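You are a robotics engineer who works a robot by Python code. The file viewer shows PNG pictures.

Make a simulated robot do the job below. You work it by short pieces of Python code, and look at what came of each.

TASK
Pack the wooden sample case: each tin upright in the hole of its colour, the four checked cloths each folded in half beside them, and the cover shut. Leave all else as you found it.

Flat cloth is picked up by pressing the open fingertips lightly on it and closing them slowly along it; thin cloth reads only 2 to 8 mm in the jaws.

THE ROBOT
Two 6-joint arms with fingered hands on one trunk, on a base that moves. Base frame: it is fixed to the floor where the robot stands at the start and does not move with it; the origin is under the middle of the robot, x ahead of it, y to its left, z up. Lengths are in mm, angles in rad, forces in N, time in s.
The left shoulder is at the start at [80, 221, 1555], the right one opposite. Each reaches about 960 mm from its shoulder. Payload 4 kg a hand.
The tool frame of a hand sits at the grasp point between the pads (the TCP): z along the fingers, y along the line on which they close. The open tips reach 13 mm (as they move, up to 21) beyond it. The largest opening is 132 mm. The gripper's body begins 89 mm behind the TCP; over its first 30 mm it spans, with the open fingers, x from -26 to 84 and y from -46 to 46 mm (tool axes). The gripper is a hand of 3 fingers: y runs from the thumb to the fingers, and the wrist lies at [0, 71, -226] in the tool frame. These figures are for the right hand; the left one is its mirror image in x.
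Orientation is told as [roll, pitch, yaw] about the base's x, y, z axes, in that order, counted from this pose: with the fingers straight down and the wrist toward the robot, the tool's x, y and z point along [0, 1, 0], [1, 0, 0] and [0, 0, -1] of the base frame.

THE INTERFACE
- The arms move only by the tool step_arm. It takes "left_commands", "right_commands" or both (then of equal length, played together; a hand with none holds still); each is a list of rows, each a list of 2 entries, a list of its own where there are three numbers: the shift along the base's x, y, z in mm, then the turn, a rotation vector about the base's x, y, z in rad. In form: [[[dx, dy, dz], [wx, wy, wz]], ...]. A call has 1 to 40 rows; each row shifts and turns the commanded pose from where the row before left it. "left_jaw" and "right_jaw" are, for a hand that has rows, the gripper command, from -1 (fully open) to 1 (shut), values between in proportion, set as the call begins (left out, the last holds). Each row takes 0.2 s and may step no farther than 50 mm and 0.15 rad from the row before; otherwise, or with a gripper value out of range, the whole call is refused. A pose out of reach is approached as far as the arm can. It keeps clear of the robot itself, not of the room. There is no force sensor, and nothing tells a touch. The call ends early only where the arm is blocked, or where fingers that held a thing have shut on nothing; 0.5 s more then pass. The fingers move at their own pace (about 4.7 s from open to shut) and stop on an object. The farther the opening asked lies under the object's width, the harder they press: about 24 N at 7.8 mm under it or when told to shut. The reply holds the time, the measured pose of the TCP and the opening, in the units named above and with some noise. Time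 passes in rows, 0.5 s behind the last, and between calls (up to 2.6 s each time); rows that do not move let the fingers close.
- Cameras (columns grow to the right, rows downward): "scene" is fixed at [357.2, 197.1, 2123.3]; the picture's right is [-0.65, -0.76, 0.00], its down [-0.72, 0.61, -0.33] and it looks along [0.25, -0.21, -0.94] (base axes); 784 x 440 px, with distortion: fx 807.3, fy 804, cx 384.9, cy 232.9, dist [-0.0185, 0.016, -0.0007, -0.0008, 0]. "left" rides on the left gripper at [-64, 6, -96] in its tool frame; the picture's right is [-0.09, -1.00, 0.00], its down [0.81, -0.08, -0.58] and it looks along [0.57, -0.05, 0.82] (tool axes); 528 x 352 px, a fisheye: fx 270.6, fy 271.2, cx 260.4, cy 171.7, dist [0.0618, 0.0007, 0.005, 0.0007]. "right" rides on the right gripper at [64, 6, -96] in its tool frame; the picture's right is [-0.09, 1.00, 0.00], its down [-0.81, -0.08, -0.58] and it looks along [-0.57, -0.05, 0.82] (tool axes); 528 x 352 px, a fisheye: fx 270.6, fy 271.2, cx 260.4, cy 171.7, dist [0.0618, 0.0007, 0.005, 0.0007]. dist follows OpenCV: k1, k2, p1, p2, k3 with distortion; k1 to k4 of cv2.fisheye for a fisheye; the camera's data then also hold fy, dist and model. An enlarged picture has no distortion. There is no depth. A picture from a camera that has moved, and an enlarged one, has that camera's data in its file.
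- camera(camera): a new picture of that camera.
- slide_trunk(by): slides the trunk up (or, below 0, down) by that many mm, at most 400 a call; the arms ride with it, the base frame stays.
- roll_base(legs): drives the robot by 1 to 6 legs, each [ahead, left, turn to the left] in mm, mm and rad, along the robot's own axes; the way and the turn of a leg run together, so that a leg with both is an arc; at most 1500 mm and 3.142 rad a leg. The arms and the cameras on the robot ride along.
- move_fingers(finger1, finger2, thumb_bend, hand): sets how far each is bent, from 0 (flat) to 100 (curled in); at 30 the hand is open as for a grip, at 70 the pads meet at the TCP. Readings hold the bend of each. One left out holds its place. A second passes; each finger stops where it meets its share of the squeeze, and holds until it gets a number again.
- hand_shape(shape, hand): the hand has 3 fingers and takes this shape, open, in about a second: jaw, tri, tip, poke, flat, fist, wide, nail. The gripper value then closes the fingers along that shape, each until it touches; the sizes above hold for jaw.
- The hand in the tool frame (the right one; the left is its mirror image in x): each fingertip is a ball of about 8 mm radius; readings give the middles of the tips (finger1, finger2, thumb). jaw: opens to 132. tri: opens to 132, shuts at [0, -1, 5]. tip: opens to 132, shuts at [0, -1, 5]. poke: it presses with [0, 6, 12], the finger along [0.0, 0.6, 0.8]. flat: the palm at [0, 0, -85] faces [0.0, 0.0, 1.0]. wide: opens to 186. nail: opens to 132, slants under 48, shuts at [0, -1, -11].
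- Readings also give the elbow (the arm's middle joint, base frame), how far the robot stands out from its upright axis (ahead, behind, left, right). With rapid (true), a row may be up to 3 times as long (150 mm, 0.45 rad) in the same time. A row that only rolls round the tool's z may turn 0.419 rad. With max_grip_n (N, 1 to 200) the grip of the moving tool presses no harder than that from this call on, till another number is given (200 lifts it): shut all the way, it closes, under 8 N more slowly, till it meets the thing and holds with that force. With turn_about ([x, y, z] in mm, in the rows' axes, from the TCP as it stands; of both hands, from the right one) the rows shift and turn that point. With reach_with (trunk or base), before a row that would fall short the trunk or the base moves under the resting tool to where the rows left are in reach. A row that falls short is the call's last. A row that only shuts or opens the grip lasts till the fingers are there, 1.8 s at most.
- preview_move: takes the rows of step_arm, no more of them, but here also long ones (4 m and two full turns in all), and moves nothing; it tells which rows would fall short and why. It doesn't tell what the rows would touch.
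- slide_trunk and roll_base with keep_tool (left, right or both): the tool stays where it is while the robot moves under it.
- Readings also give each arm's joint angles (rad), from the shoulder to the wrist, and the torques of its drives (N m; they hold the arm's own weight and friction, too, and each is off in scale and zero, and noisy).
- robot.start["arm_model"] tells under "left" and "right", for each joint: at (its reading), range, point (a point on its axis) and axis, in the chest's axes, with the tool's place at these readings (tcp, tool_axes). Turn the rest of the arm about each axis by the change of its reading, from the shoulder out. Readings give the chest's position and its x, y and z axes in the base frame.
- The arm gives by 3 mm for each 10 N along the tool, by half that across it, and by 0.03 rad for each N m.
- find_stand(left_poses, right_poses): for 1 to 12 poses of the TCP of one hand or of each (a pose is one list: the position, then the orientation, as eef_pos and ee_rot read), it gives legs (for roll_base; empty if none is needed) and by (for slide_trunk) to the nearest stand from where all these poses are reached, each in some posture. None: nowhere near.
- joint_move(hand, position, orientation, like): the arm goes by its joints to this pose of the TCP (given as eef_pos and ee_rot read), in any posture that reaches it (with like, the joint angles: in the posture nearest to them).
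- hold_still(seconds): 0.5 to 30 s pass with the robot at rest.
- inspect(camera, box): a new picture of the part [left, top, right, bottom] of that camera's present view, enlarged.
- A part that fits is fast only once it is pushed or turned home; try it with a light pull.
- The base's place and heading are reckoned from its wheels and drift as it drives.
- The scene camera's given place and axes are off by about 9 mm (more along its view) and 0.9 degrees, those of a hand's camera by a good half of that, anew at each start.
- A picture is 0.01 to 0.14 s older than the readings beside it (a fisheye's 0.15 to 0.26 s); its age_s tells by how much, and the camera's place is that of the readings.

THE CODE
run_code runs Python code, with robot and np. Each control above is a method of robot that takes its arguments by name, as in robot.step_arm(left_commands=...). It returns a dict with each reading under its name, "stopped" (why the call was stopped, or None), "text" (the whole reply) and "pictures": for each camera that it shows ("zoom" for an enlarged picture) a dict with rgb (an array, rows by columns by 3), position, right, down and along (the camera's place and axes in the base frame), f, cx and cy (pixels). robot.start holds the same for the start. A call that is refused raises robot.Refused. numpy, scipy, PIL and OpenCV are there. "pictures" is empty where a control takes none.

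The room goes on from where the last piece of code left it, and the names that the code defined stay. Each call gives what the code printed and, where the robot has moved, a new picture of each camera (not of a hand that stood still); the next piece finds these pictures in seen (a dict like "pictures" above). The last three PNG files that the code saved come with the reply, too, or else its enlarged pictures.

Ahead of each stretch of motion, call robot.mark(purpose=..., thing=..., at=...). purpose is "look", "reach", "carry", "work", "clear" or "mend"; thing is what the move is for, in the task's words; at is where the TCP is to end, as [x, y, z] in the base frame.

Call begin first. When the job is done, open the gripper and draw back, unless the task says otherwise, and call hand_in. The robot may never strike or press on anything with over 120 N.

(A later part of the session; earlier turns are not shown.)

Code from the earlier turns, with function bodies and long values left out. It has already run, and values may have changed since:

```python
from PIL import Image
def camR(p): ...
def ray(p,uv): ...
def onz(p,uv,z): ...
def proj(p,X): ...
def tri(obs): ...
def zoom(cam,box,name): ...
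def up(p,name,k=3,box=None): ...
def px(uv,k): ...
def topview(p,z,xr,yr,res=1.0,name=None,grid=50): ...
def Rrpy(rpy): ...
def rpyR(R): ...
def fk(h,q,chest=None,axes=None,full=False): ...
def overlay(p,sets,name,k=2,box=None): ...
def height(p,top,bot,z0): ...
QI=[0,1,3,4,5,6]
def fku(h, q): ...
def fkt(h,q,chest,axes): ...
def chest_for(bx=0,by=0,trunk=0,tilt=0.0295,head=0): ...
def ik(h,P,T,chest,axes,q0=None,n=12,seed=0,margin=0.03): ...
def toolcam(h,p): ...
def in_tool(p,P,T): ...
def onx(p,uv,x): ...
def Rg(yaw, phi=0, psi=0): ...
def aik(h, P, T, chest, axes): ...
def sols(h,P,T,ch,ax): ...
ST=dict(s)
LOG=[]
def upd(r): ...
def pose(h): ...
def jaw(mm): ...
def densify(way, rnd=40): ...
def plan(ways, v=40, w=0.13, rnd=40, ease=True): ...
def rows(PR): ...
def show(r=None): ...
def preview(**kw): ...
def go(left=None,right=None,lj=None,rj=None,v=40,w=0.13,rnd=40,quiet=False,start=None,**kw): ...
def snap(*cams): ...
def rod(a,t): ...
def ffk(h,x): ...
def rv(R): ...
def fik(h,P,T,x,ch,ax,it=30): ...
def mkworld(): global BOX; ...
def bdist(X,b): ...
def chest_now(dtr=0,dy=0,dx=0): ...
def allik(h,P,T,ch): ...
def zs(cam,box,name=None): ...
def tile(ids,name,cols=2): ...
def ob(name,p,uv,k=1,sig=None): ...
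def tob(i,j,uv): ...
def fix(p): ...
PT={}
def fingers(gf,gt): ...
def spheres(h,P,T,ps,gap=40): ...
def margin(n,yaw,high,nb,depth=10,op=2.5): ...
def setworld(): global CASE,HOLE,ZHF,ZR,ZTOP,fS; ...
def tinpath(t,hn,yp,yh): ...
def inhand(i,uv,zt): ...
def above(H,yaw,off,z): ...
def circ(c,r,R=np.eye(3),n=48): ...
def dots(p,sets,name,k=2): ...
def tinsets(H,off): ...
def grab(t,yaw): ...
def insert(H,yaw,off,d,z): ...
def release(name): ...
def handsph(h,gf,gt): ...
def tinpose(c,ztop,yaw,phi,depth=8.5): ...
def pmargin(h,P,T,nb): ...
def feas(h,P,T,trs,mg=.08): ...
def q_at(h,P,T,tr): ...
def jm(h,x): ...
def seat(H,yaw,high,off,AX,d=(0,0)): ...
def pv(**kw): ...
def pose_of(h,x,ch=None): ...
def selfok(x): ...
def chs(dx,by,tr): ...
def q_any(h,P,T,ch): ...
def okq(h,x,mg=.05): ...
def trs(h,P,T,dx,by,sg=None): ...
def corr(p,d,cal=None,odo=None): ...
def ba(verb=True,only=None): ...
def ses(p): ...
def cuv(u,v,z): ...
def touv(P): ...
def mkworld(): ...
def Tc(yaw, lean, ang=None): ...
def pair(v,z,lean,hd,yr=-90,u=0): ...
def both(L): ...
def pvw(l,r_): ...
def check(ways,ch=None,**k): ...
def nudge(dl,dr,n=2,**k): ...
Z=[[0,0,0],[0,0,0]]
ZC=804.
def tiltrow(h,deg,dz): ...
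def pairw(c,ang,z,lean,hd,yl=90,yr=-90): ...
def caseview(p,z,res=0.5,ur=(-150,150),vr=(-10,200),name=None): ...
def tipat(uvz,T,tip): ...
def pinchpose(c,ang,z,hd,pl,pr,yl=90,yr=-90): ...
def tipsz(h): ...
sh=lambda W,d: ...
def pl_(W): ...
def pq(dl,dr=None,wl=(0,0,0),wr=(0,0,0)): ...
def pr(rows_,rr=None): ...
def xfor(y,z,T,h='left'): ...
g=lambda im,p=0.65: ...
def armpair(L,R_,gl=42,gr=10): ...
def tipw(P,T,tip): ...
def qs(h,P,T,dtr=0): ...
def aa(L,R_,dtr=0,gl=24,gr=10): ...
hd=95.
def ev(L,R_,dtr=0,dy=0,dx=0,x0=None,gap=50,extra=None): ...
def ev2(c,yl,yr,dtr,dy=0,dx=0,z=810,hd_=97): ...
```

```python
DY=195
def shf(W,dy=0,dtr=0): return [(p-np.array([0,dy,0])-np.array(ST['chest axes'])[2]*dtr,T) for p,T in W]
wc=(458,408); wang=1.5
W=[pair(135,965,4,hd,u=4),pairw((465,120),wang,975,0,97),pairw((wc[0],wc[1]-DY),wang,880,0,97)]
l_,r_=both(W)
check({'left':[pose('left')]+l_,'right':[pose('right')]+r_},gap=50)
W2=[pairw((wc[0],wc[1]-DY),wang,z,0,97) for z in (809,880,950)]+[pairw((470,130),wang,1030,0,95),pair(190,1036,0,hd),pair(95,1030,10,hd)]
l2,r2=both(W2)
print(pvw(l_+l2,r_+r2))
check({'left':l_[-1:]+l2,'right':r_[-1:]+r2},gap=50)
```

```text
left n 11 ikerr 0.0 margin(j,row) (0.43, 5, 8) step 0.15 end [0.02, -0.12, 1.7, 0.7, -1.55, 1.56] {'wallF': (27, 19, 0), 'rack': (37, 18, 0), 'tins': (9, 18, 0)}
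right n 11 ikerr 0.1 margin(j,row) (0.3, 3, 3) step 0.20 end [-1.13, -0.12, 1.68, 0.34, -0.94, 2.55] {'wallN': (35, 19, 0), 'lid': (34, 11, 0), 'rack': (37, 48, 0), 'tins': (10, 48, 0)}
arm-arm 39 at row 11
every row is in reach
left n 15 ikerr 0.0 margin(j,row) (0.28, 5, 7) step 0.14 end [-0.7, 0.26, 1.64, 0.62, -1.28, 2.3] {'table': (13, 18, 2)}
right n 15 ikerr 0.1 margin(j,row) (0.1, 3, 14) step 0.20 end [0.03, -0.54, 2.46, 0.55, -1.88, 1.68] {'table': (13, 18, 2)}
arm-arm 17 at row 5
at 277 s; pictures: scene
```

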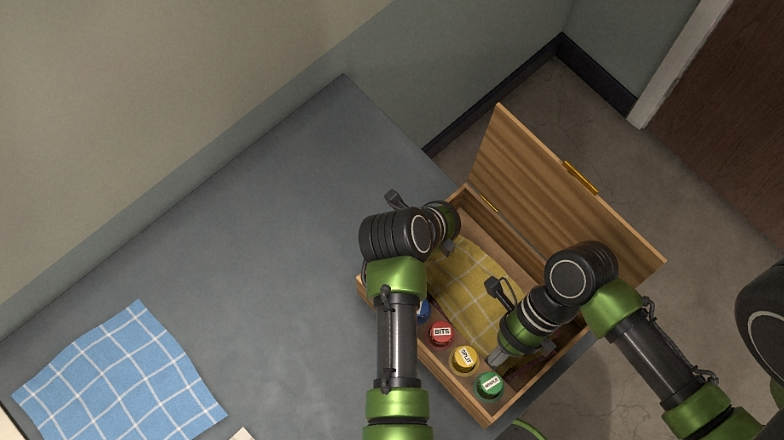

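```python
robot.mark(purpose='reach',thing='white checked cloth',at=[555.,410.,814.])
W=[pair(135,965,4,hd,u=4),pairw((465,120),wang,965,0,97),pairw((wc[0],wc[1]-DY),wang,870,0,97)]
l_,r_=both(W)
r=go(left=l_,right=r_,lj=47,rj=50,v=32,rnd=50)
s=zs('scene',[400,180,620,420],'z.png')
caseview(s,824,name='t.png')
```

```text
left [554.8, 216.6, 870.3] [0.004, 0.004, 1.593] gap 46.8 q [0.02, -0.12, 0.0, 1.67, 0.7, -1.53, 1.54] tq [0.7, 7.5, -1.9, 5.5, 0.7, -0.0, -0.1]
right [360.6, 210.7, 869.3] [0.0, -0.007, -1.543] gap 50.4 q [-1.13, -0.12, 0.0, 1.65, 0.34, -0.92, 2.54] tq [-2.7, 8.2, 0.9, 7.2, 0.0, 0.9, 0.0]
chest [152.4, 59.8, 1529.6] lean [0.028, 0.0005] base [110.6, 58.8, 0.008] t 279.9
 err left [-0.2  1.1  0.3] [-0.004, 0.004, -0.004] rows 14
 err right [-0.4  0.2 -0.7] [-0.007, -0.0, 0.002] rows 14
zoom 296 scene [400, 180, 620, 420] (443, 784, 3) 1480.6
at 280 s; pictures: scene, right, left, z.png, t.png
```

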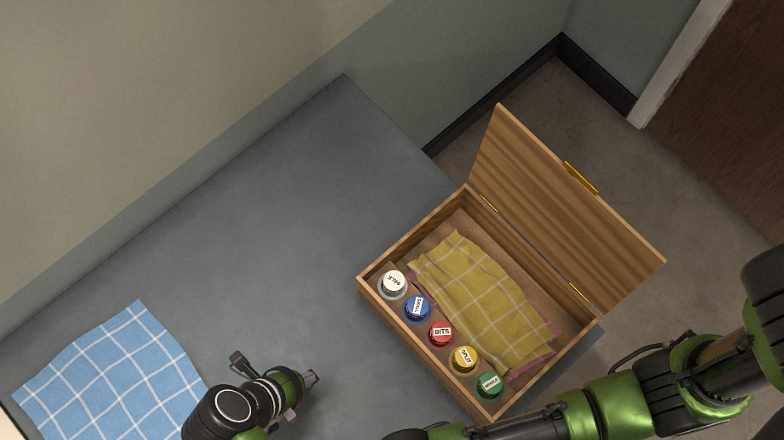

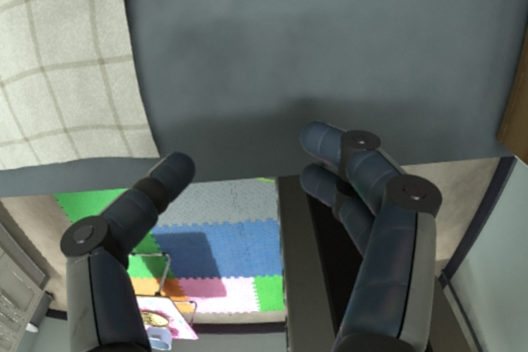

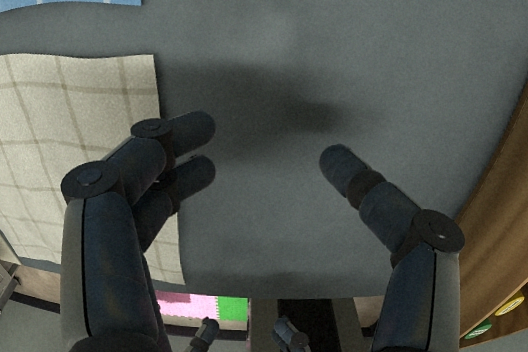

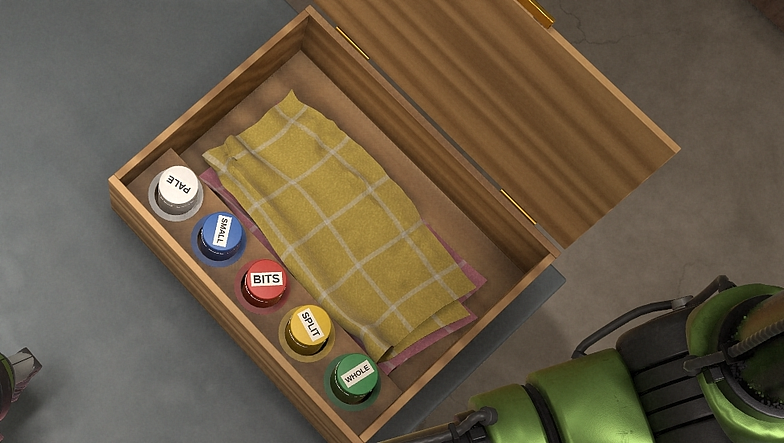

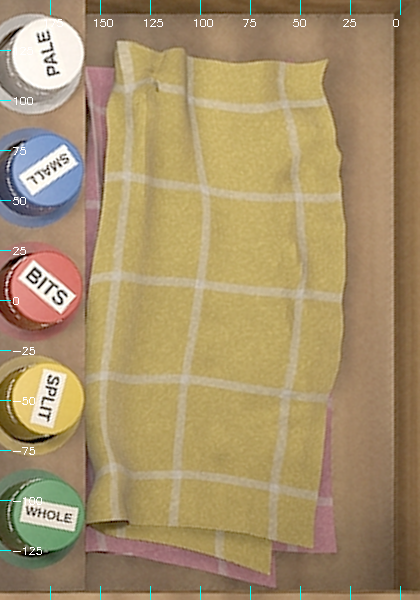

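```python
r=upd(robot.roll_base(legs=[[0,DY,0]])); show(r)
s,l,r=snap('scene','left','right')
Image.fromarray(g(np.hstack([l['rgb'],r['rgb']]),0.85)).resize((1584,528)).save('h.png')
Image.fromarray(np.hstack([topview(fix(l),ZC,(310,630),(250,570),res=0.5),topview(fix(r),ZC,(310,630),(250,570),res=0.5)])).save('t.png')
```

```text
left [553.0, 415.0, 870.1] [0.003, 0.003, 1.597] gap 46.9 q [0.02, -0.12, 0.0, 1.67, 0.7, -1.53, 1.54] tq [0.8, 7.9, -1.5, 5.3, 0.9, 0.0, -0.1]
right [359.1, 408.7, 869.4] [0.0, -0.007, -1.541] gap 50.4 q [-1.13, -0.12, 0.0, 1.65, 0.35, -0.92, 2.54] tq [-2.0, 9.3, 0.2, 7.0, 0.1, 0.6, 0.0]
chest [151.1, 258.6, 1529.6] lean [0.028, 0.0022] base [109.4, 257.5, 0.009] t 282.1
pic 297 scene
pic 298 left
pic 299 right
at 282 s; pictures: scene, right, left, h.png, t.png
```

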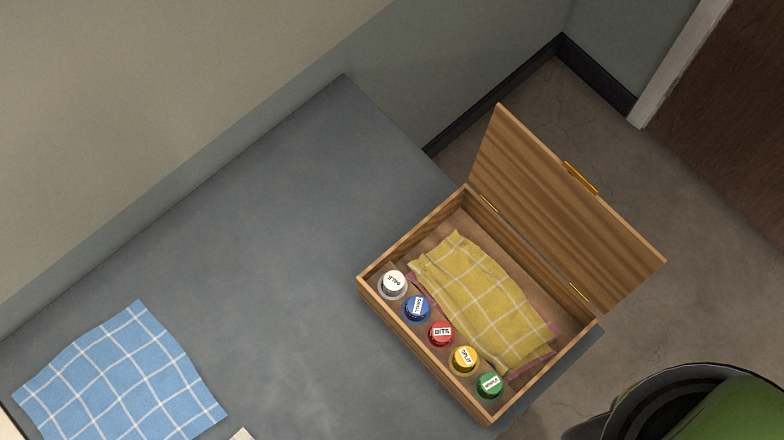

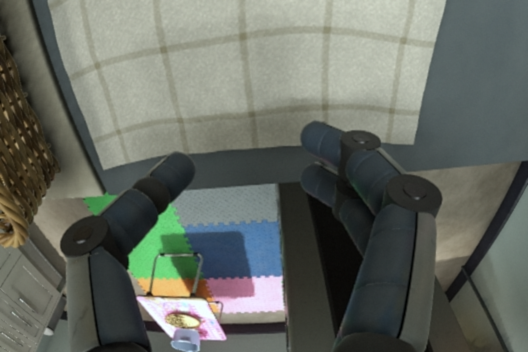

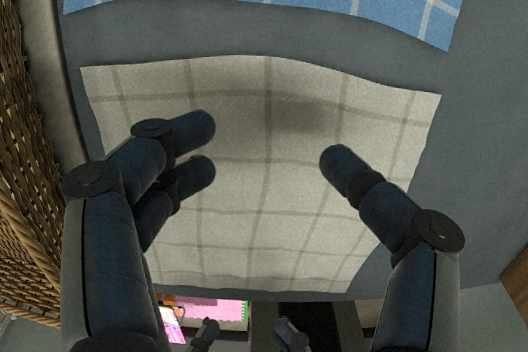

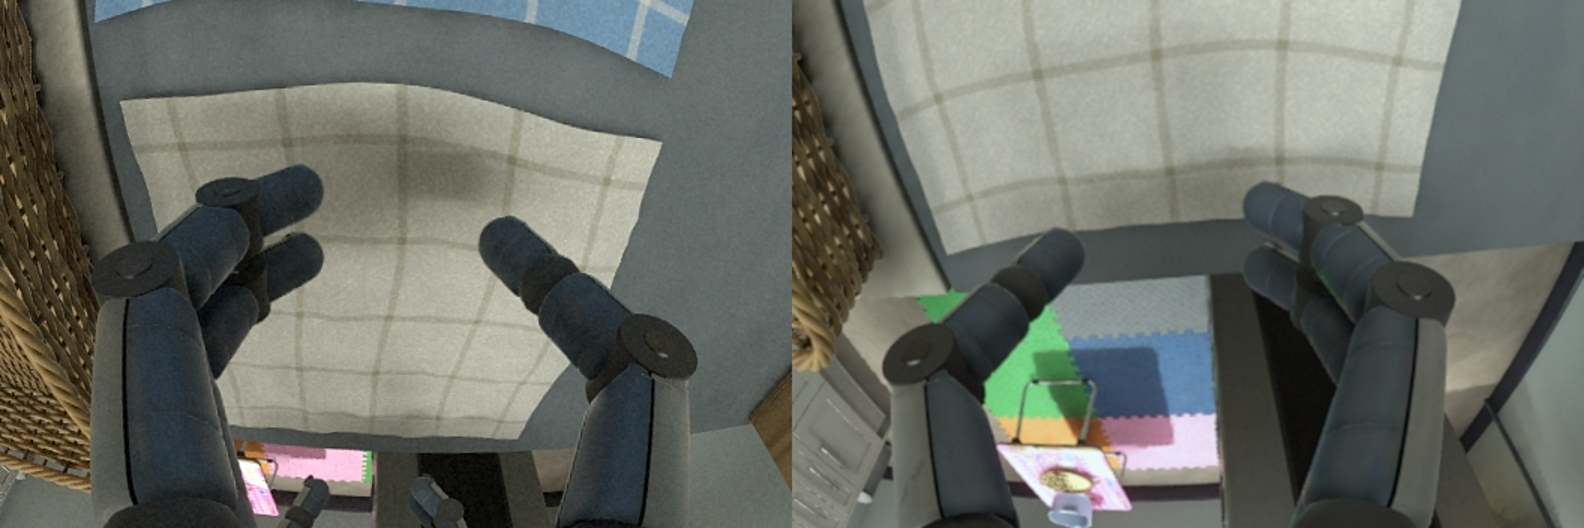

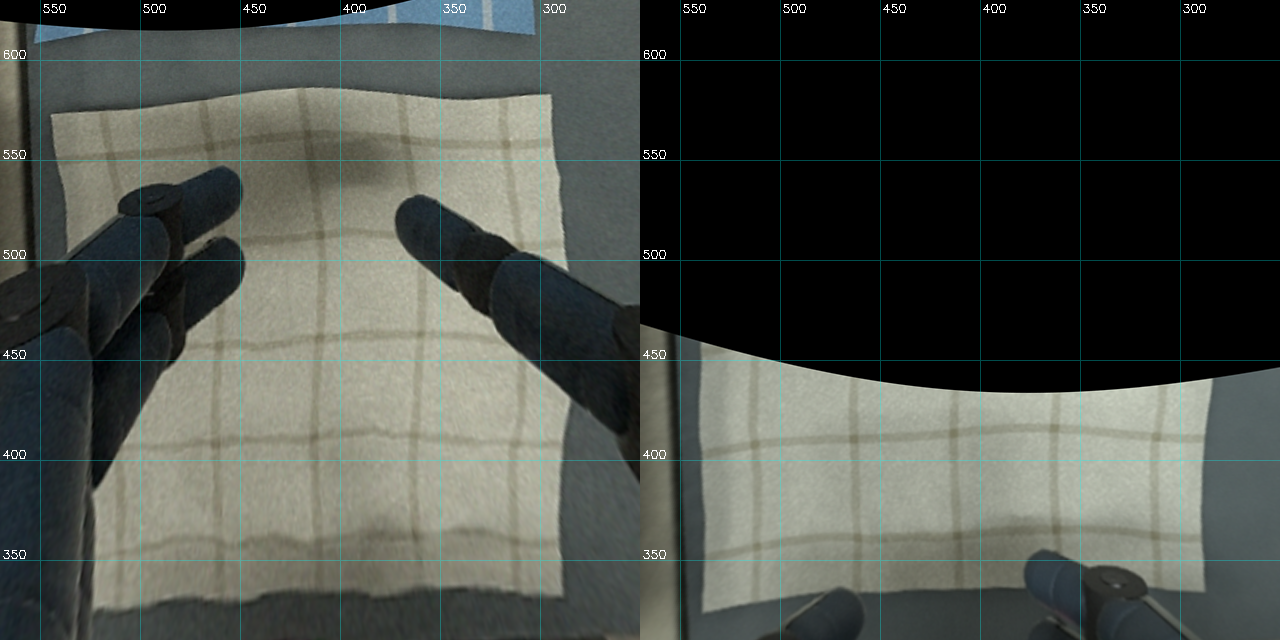

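```python
def loadN(h,tq0):
    # vertical load from the change of the joint torques (least squares, force at the TCP)
    x=np.array(ST[h+'_joint angles'])[QI]; p,t,ps,As=ffk(h,x); J=np.cross(As,p-ps)/1000
    d=np.array(ST[h+'_joint torques'])[QI]-tq0
    return np.linalg.lstsq(J,-d,rcond=None)[0].round(1)
def tq(h): return np.array(ST[h+'_joint torques'])[QI]
WL=np.array([560,411.5]); WR=np.array([361.5,399.])
TL=Rg(91.5,0,-0.95); TR=Rg(-88.5,0,-0.35)
HL=(np.r_[WL,820],TL); HR=(np.r_[WR,820],TR)
r=go(left=[HL],right=[HR],v=14)
q0={h:tq(h) for h in('left','right')}
PL=(np.r_[WL,812],TL); PR=(np.r_[WR,812],TR)
r=go(left=[PL],right=[PR],v=5,start={'left':HL,'right':HR})
for h in('left','right'): print(h,tipsz(h),loadN(h,q0[h]))
```

```text
left [559.7, 409.7, 822.7] [0.004, -0.014, 1.597] gap 46.9 q [-0.0, -0.07, 0.0, 1.48, 0.69, -1.41, 1.47] tq [1.0, 7.9, -1.8, 5.3, 0.8, 0.0, -0.1]
right [361.9, 396.8, 822.3] [-0.002, -0.002, -1.541] gap 50.4 q [-1.1, -0.11, 0.0, 1.5, 0.41, -0.79, 2.44] tq [-2.7, 9.8, -0.0, 8.2, -0.2, 0.7, 0.1]
chest [151.2, 256.3, 1529.6] lean [0.0281, 0.0007] base [109.4, 257.4, 0.009] t 284.2
 err left [-0.3 -1.8  2.7] [-0.003, 0.004, 0.0] rows 5
 err right [ 0.4 -2.2  2.3] [0.004, 0.002, 0.004] rows 5
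left [559.8, 409.1, 815.3] [0.002, -0.014, 1.597] gap 46.9 q [-0.01, -0.07, 0.0, 1.45, 0.7, -1.39, 1.46] tq [0.1, 7.9, -1.7, 4.4, 0.8, 0.0, -0.1]
right [361.6, 396.8, 815.1] [-0.002, -0.002, -1.541] gap 50.4 q [-1.1, -0.11, 0.0, 1.48, 0.42, -0.77, 2.42] tq [-3.5, 8.1, -0.2, 6.5, -0.0, 0.9, 0.1]
chest [151.0, 256.3, 1529.7] lean [0.0279, 0.0006] base [109.4, 257.4, 0.009] t 285.2
 err left [-0.2 -2.4  3.3] [-0.003, 0.002, 0.0] rows 3
 err right [ 0.1 -2.2  3.1] [0.004, 0.002, 0.004] rows 3
left [811.4 810.7 810.3] [-1.7  2.4  4.1]
right [811.  810.9 810.4] [ 1.3 -1.6  5.4]
at 285 s; pictures: scene, right, left
```

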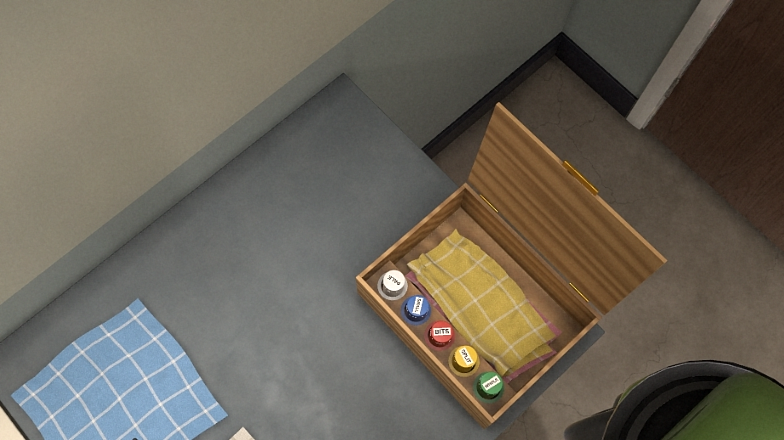

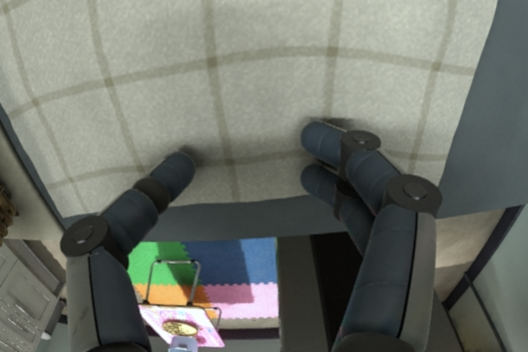

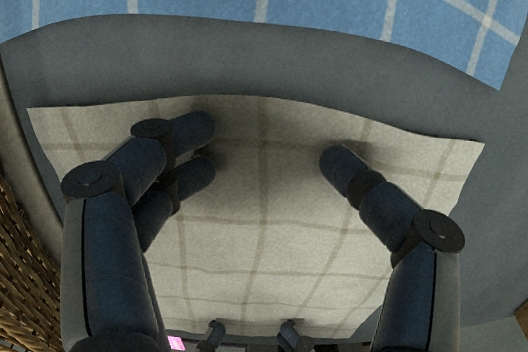

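```python
l,r=snap('left','right')
Image.fromarray(np.hstack([topview(fix(l),803,(500,620),(270,560),res=0.4,grid=25),topview(fix(r),803,(315,435),(270,560),res=0.4,grid=25)])).save('t.png')
r=upd(robot.step_arm(left_commands=[[[0,0,-2.6],[0,0,0]]],right_commands=[[[0,0,-2.3],[0,0,0]]])); show(r)
for h in('left','right'): print(h,tipsz(h),loadN(h,q0[h]))
```

```text
pic 300 left
pic 301 right
left [559.9, 408.8, 814.9] [0.002, -0.01, 1.597] gap 47.2 q [-0.0, -0.06, 0.0, 1.45, 0.7, -1.39, 1.46] tq [1.7, 8.0, -1.4, 2.9, 0.6, 0.3, -0.2]
right [361.6, 396.7, 814.7] [-0.002, -0.003, -1.539] gap 50.7 q [-1.1, -0.1, 0.0, 1.47, 0.42, -0.77, 2.42] tq [-3.0, 7.2, 0.7, 5.1, 0.2, 0.5, 0.3]
chest [150.1, 255.9, 1529.9] lean [0.0273, 0.0004] base [109.4, 257.4, 0.009] t 285.7
left [810.9 810.1 810. ] [-4.  -0.2  9.3]
right [810.7 810.5 810. ] [ 0.6 -1.7  8.9]
at 286 s; pictures: scene, t.png
```

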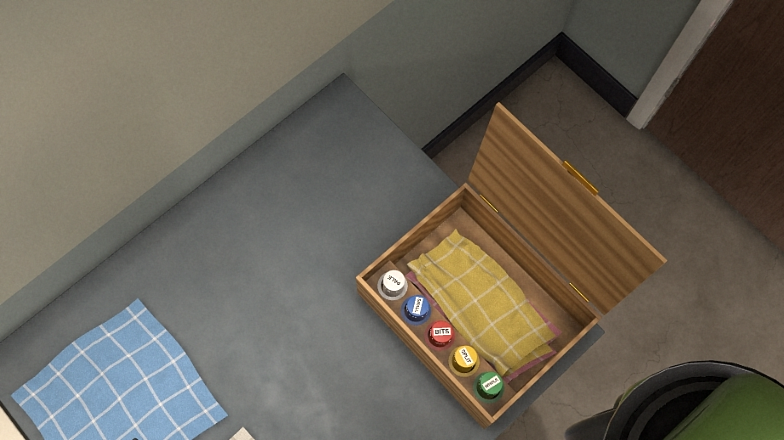

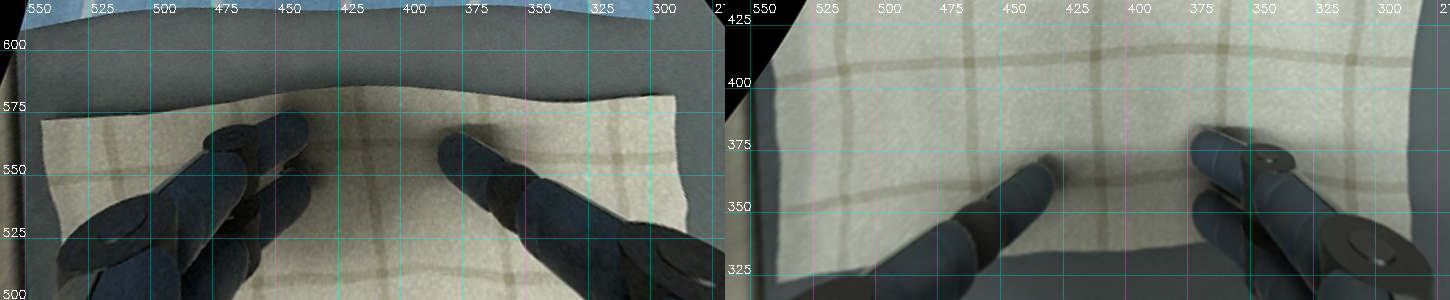

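```python
robot.mark(purpose='work',thing='white checked cloth (pinch its middle line)',at=[560.,409.,813.])
D=[[0,0,-1.0],[0,0,0]]
r=upd(robot.step_arm(left_commands=[D]+[Z]*9,right_commands=[D]+[Z]*9,left_jaw=1,right_jaw=1)); show(r)
for h in('left','right'): print(h,ST[h+'_fingertips'],ST[h+'_bend'],loadN(h,q0[h]))
l,r=snap('left','right')
z1=zs('left',[130,60,400,280]); z2=zs('right',[130,40,400,260])
Image.fromarray(np.hstack([g(z1['rgb'],0.8),g(z2['rgb'],0.9)])).resize((1584,792),Image.BICUBIC).save('z1.png')
```

```text
left [558.6, 409.1, 813.0] [0.003, -0.014, 1.597] gap 8.1 q [-0.01, -0.06, 0.0, 1.44, 0.7, -1.39, 1.46] tq [0.7, 8.2, -2.0, 4.5, 0.6, 0.6, -0.4]
right [361.6, 396.6, 812.1] [-0.002, 0.0, -1.541] gap 13.7 q [-1.1, -0.1, 0.0, 1.46, 0.43, -0.76, 2.42] tq [-2.7, 8.0, -1.8, 6.8, 0.1, 0.7, 0.2]
chest [150.0, 256.0, 1529.6] lean [0.0273, 0.0005] base [109.4, 257.3, 0.009] t 288.5
left [[-12.1, 6.6, 0.8], [11.8, -0.2, 3.1], [0.2, -6.8, -1.1]] [72.0, 74.0, 68.0] [-3.   1.2  5.3]
right [[11.9, 13.1, 2.3], [-12.0, 16.8, 2.1], [0.2, 6.7, -5.0]] [68.0, 66.0, 81.0] [0.7 0.3 3.2]
pic 302 left
pic 303 right
zoom 304 left [130, 60, 400, 280] (528, 528, 3) 468.2
zoom 305 right [130, 40, 400, 260] (528, 528, 3) 458.6
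at 289 s; pictures: scene, right, left, z1.png
```

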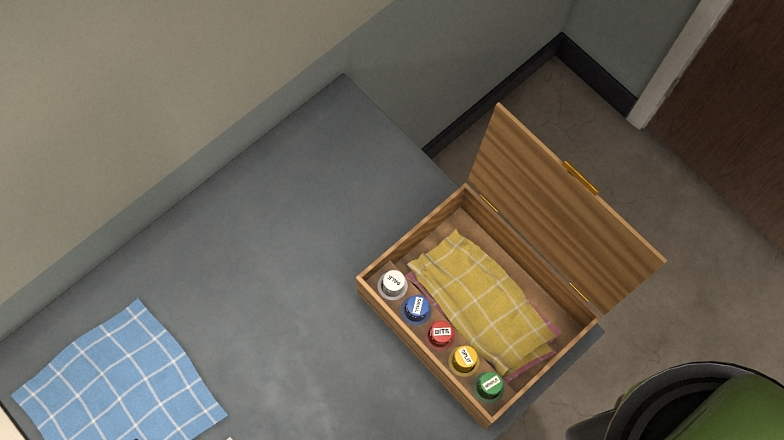

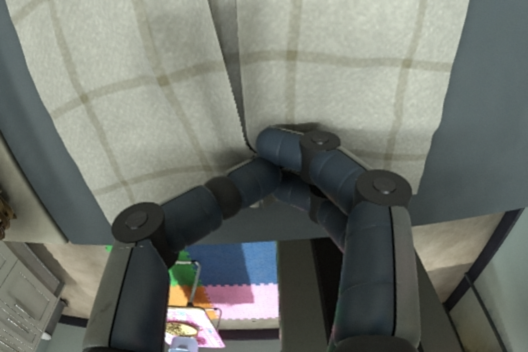

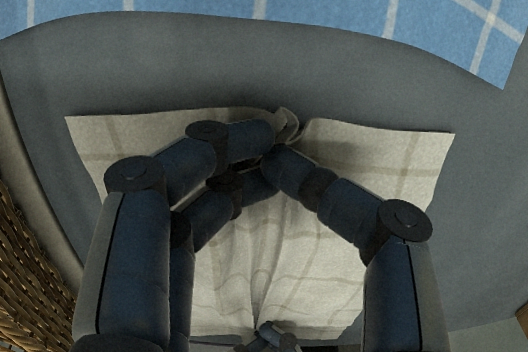

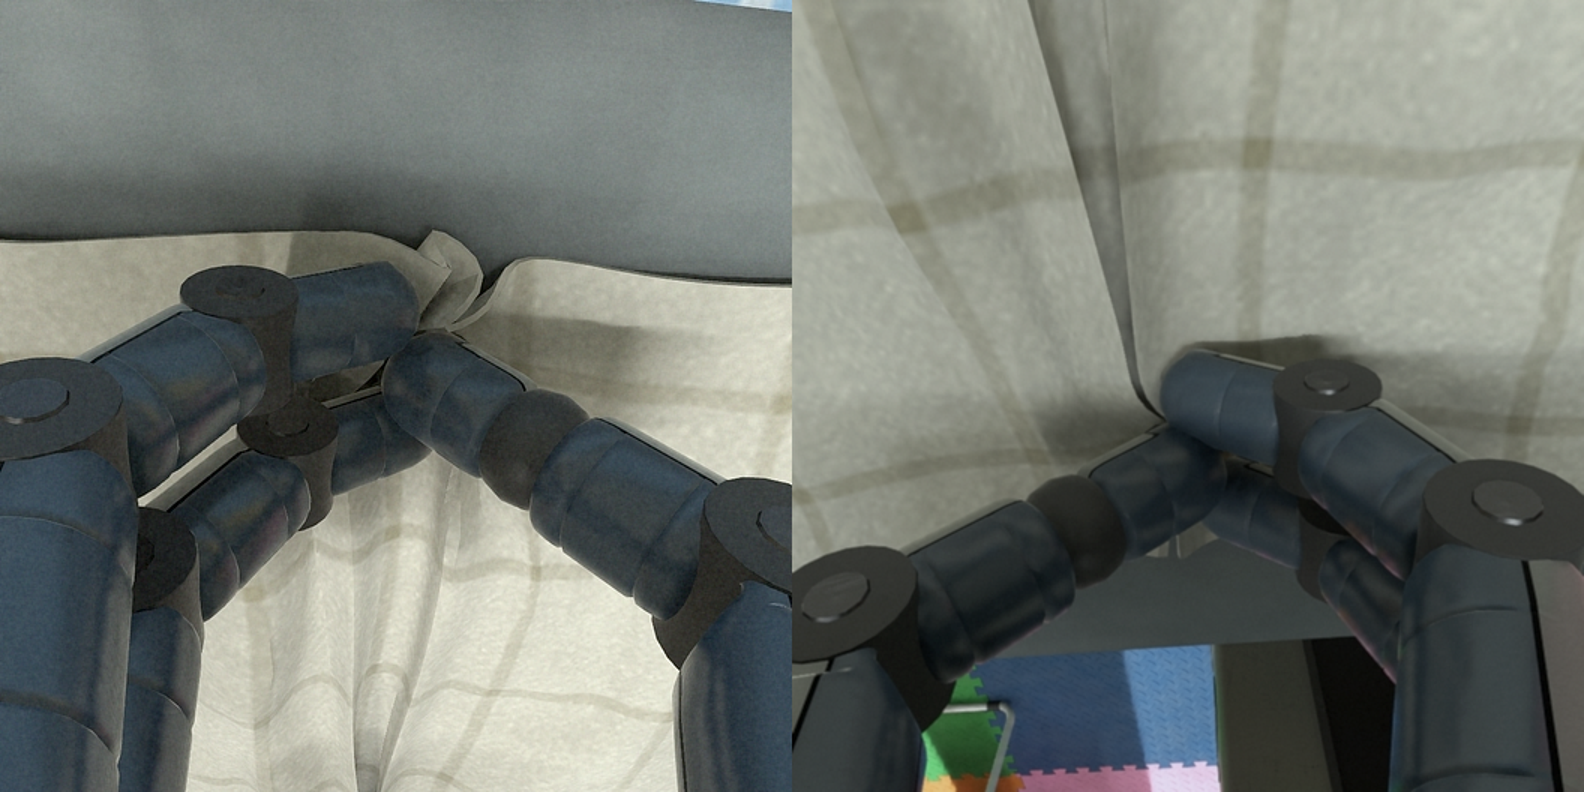

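```python
r=upd(robot.step_arm(left_commands=[[[0,0,5],[0,0,0]]]*5+[Z]*2,right_commands=[[[0,0,5],[0,0,0]]]*5+[Z]*2)); show(r)
for h in('left','right'): print(h,ST[h+'_fingertips'],ST[h+'_bend'])
l,r=snap('left','right')
z1=zs('left',[160,60,380,260]); z2=zs('right',[160,50,380,250])
Image.fromarray(np.hstack([g(z1['rgb'],0.8),g(z2['rgb'],0.9)])).resize((1584,792),Image.BICUBIC).save('z1.png')
```

```text
left [559.6, 408.8, 836.2] [0.003, -0.014, 1.597] gap 0.0 q [-0.01, -0.08, 0.0, 1.54, 0.69, -1.44, 1.5] tq [1.1, 8.7, -1.9, 5.4, 0.9, -0.0, -0.1]
right [361.5, 396.3, 836.0] [-0.003, 0.002, -1.543] gap 0.3 q [-1.1, -0.13, 0.0, 1.56, 0.4, -0.83, 2.46] tq [-2.0, 9.6, 0.7, 7.2, 0.0, 0.8, 0.2]
chest [151.1, 256.2, 1529.6] lean [0.028, 0.0006] base [109.4, 257.4, 0.009] t 290.3
STOPPED stopped in row 7 (left hand): the held thing left the tool; the commanded pose is now the measured one
left [[-12.5, 7.0, 5.9], [11.9, 3.0, 5.0], [0.4, -5.8, 4.0]] [71.0, 72.0, 70.0]
right [[12.3, 12.4, 3.6], [-11.4, 13.4, 3.1], [-0.5, 7.8, -1.0]] [68.0, 68.0, 70.0]
pic 306 left
pic 307 right
zoom 308 left [160, 60, 380, 260] (528, 528, 3) 589.0
zoom 309 right [160, 50, 380, 250] (528, 528, 3) 583.4
at 290 s; pictures: scene, right, left, z1.png
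```

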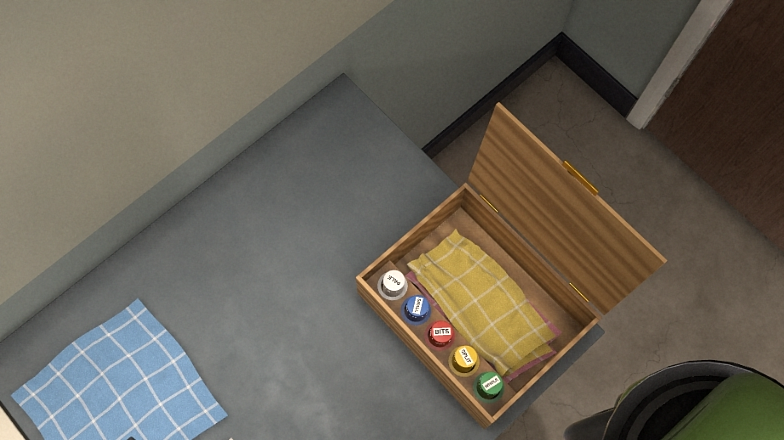

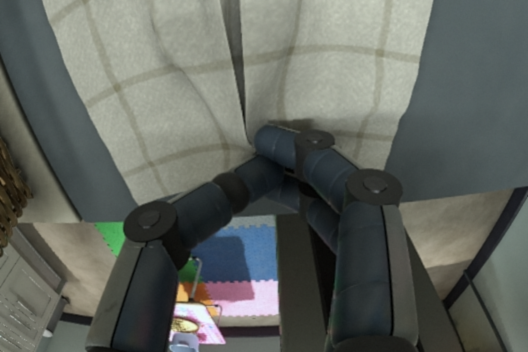

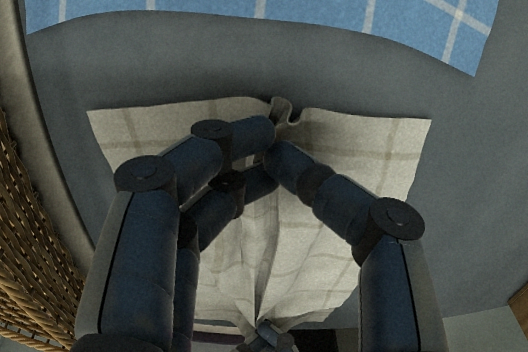

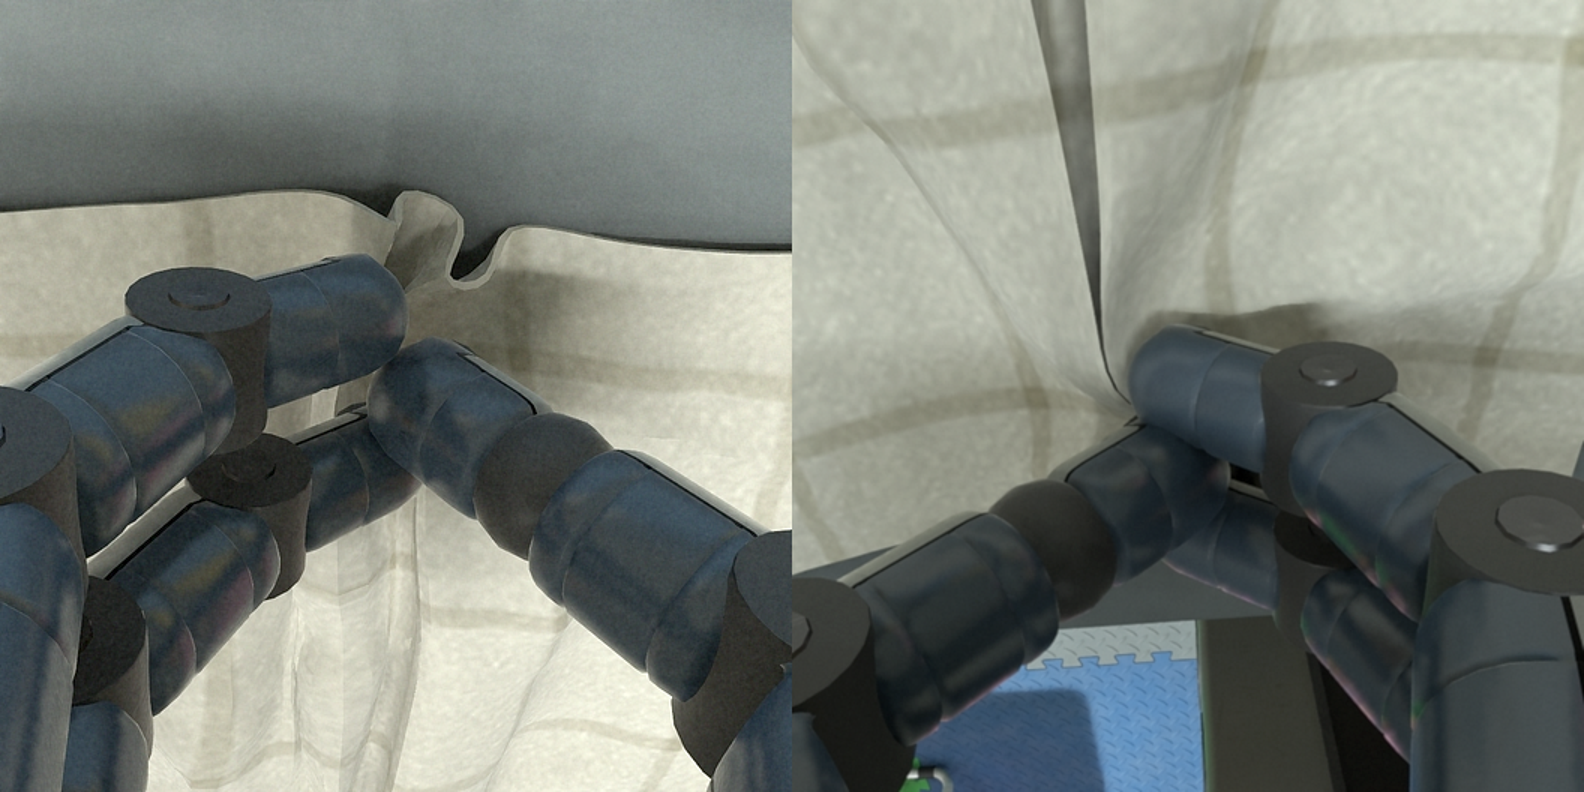

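```python
import inspect as _i
print(pose('left'), pose('right'))
```

```text
(array([559.6, 408.8, 836.2]), array([[-1.  , -0.03, -0.  ],
       [-0.03,  1.  ,  0.01],
       [ 0.  ,  0.01, -1.  ]])) (array([361.5, 396.3, 836. ]), array([[ 1.  ,  0.03, -0.  ],
       [ 0.03, -1.  ,  0.  ],
       [-0.  , -0.  , -1.  ]]))
at 290 s; pictures: none, as the robot has not moved
```

```python
s,l,r_=snap('scene','left','right')
Image.fromarray(s['rgb']).save('s.png')
zl=zs('left',[130,60,400,300],'l.png')
zr=zs('right',[130,60,400,300],'r.png')
print(ST['left_fingertips'],ST['right_fingertips'])
print(ST.keys())
```

```text
pic 310 scene
pic 311 left
pic 312 right
zoom 313 left [130, 60, 400, 300] (528, 528, 3) 460.4
zoom 314 right [130, 60, 400, 300] (528, 528, 3) 460.4
[[-12.5, 7.0, 5.9], [11.9, 3.0, 5.0], [0.4, -5.8, 4.0]] [[12.3, 12.4, 3.6], [-11.4, 13.4, 3.1], [-0.5, 7.8, -1.0]]
dict_keys(['stopped', 'text', 't', 'left_eef_pos', 'left_ee_rot', 'left_finger_gap', 'left_shape', 'left_bend', 'left_fingertips', 'left_joint angles', 'left_joint torques', 'left_elbow', 'right_eef_pos', 'right_ee_rot', 'right_finger_gap', 'right_shape', 'right_bend', 'right_fingertips', 'right_joint angles', 'right_joint torques', 'right_elbow', 'trunk travel left (down, up)', 'robot x, y, heading', 'stands out', 'chest position', 'chest axes', 'pictures', 'arm_model', "right joints allow a turn about the tool's z of", "left joints allow a turn about the tool's z of", 'right hand out of reach, approached as far as the arm can', 'left hand out of reach, approached as far as the arm can', 'stopped in row 7 (left hand)', 'stopped in row 6 (left hand)'])
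at 290 s; pictures: s.png, l.png, r.png
```

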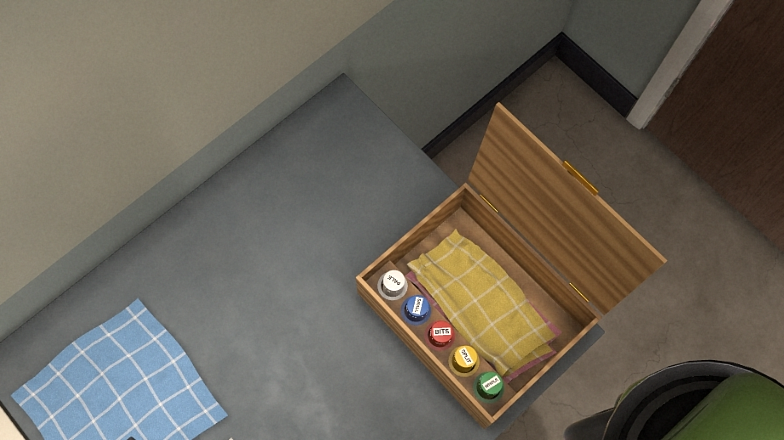

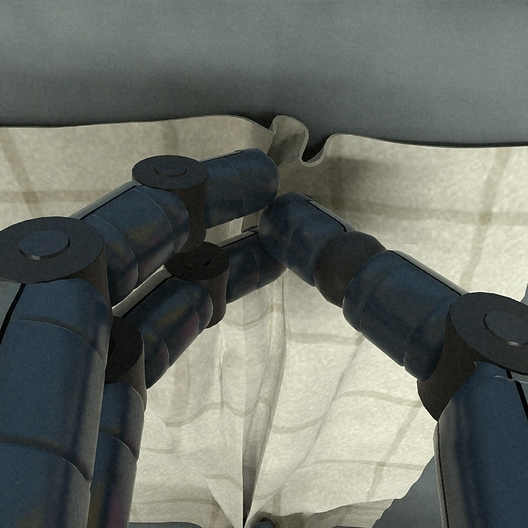

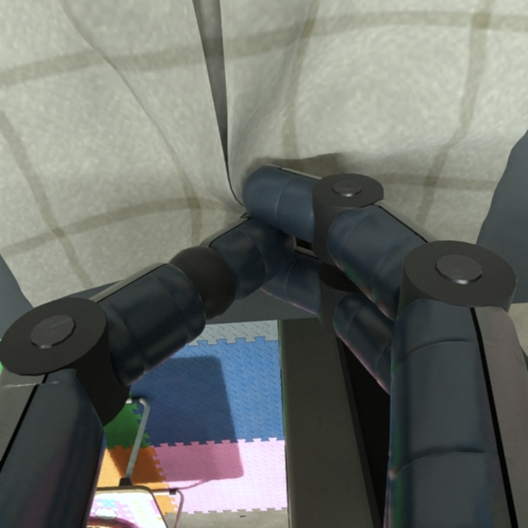

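```python
Image.fromarray(up(g(l['rgb'],0.9),2)).save('l.png') if up.__code__.co_argcount>1 else None
Image.fromarray(up(g(r_['rgb'],0.9),2)).save('r.png')
zr=zs('right',[200,120,320,220],'r2.png')
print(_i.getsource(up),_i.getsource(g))
print(ST['left_bend'],ST['right_bend'],ST['left_finger_gap'],ST['right_finger_gap'],ST['left_shape'])
```

```text
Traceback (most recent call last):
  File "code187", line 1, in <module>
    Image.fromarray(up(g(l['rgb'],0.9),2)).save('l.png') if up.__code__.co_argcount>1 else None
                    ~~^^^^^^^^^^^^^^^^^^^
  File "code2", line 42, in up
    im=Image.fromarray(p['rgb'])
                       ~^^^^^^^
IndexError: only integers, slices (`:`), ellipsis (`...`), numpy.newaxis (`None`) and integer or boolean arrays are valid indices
at 290 s; pictures: none, as the robot has not moved
```

```python
def sv(p,name,k=2):
    im=Image.fromarray(p['rgb']); im.resize((im.width*k,im.height*k),Image.BICUBIC).save(name)
sv(l,'l.png'); sv(r_,'r.png')
zr=zs('right',[200,110,330,220],'r2.png')
print(ST['left_bend'],ST['right_bend'],ST['left_finger_gap'],ST['right_finger_gap'],ST['left_shape'])
```

```text
zoom 315 right [200, 110, 330, 220] (528, 528, 3) 1066.2
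[71.0, 72.0, 70.0] [68.0, 68.0, 70.0] 0.0 0.3 jaw
at 290 s; pictures: l.png, r.png, r2.png
```

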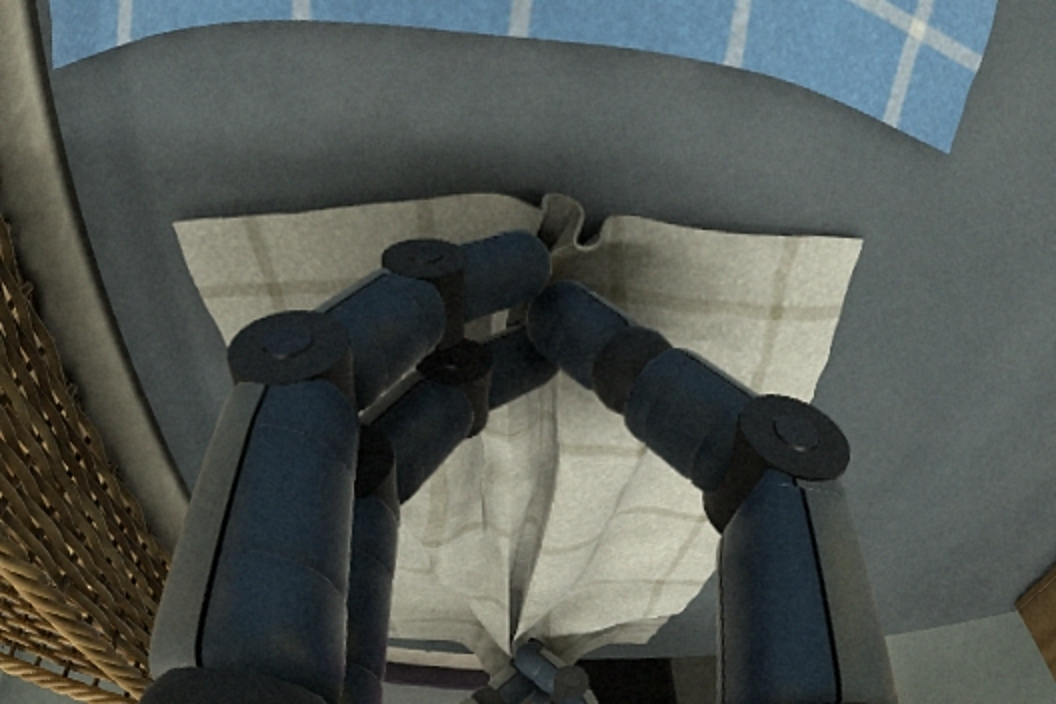

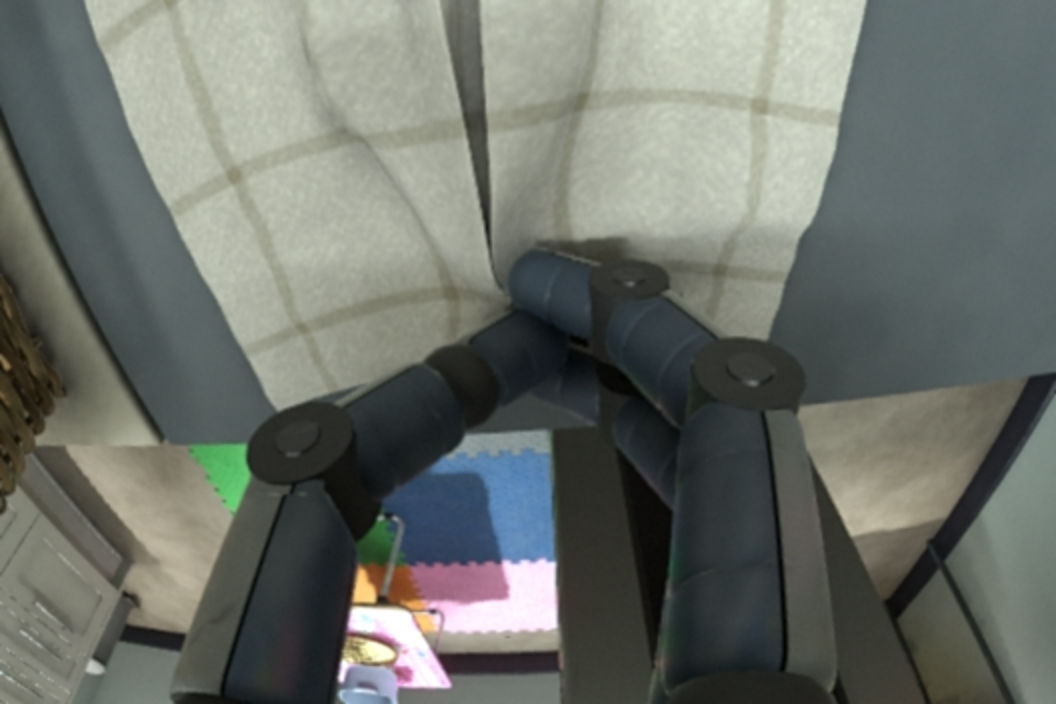

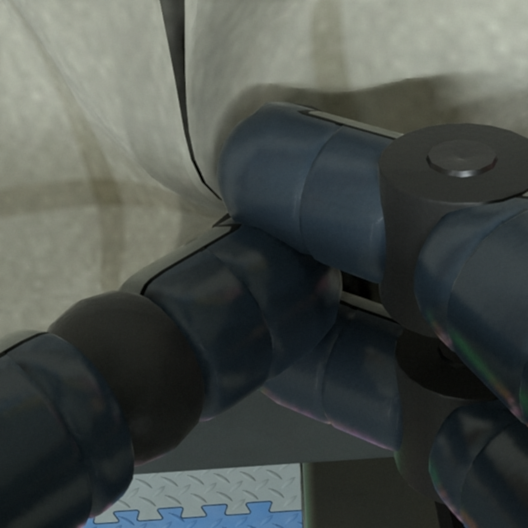

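```python
robot.mark(purpose='mend',thing='white cloth',at=[560,408,816])
r=upd(robot.step_arm(left_commands=[[[0,0,2],[0,0,0]]]*3+[Z]*5,right_commands=[[[0,0,1],[0,0,0]]]*3+[Z]*5,left_jaw=jaw(46),right_jaw=jaw(46)))
show(r); print(tipsz('left'),tipsz('right'))
l,r_=snap('left','right'); sv(l,'l.png'); sv(r_,'r.png')
zl=zs('left',[220,60,340,180],'l2.png')
```

```text
left [559.4, 408.9, 844.6] [0.003, -0.014, 1.597] gap 45.9 q [-0.01, -0.09, 0.0, 1.57, 0.69, -1.46, 1.52] tq [1.2, 7.9, -1.5, 5.5, 0.8, -0.0, -0.1]
right [361.8, 396.2, 840.1] [-0.003, 0.005, -1.541] gap 46.0 q [-1.1, -0.13, 0.0, 1.57, 0.4, -0.84, 2.46] tq [-1.8, 9.0, 0.1, 8.0, 0.0, 0.7, 0.2]
chest [151.2, 256.2, 1529.6] lean [0.028, 0.0006] base [109.4, 257.4, 0.009] t 292.0
[840.2 839.9 840. ] [834.9 834.5 836. ]
pic 316 left
pic 317 right
zoom 318 left [220, 60, 340, 180] (528, 528, 3) 1113.2
at 292 s; pictures: scene, right, left, l.png, r.png, l2.png
```

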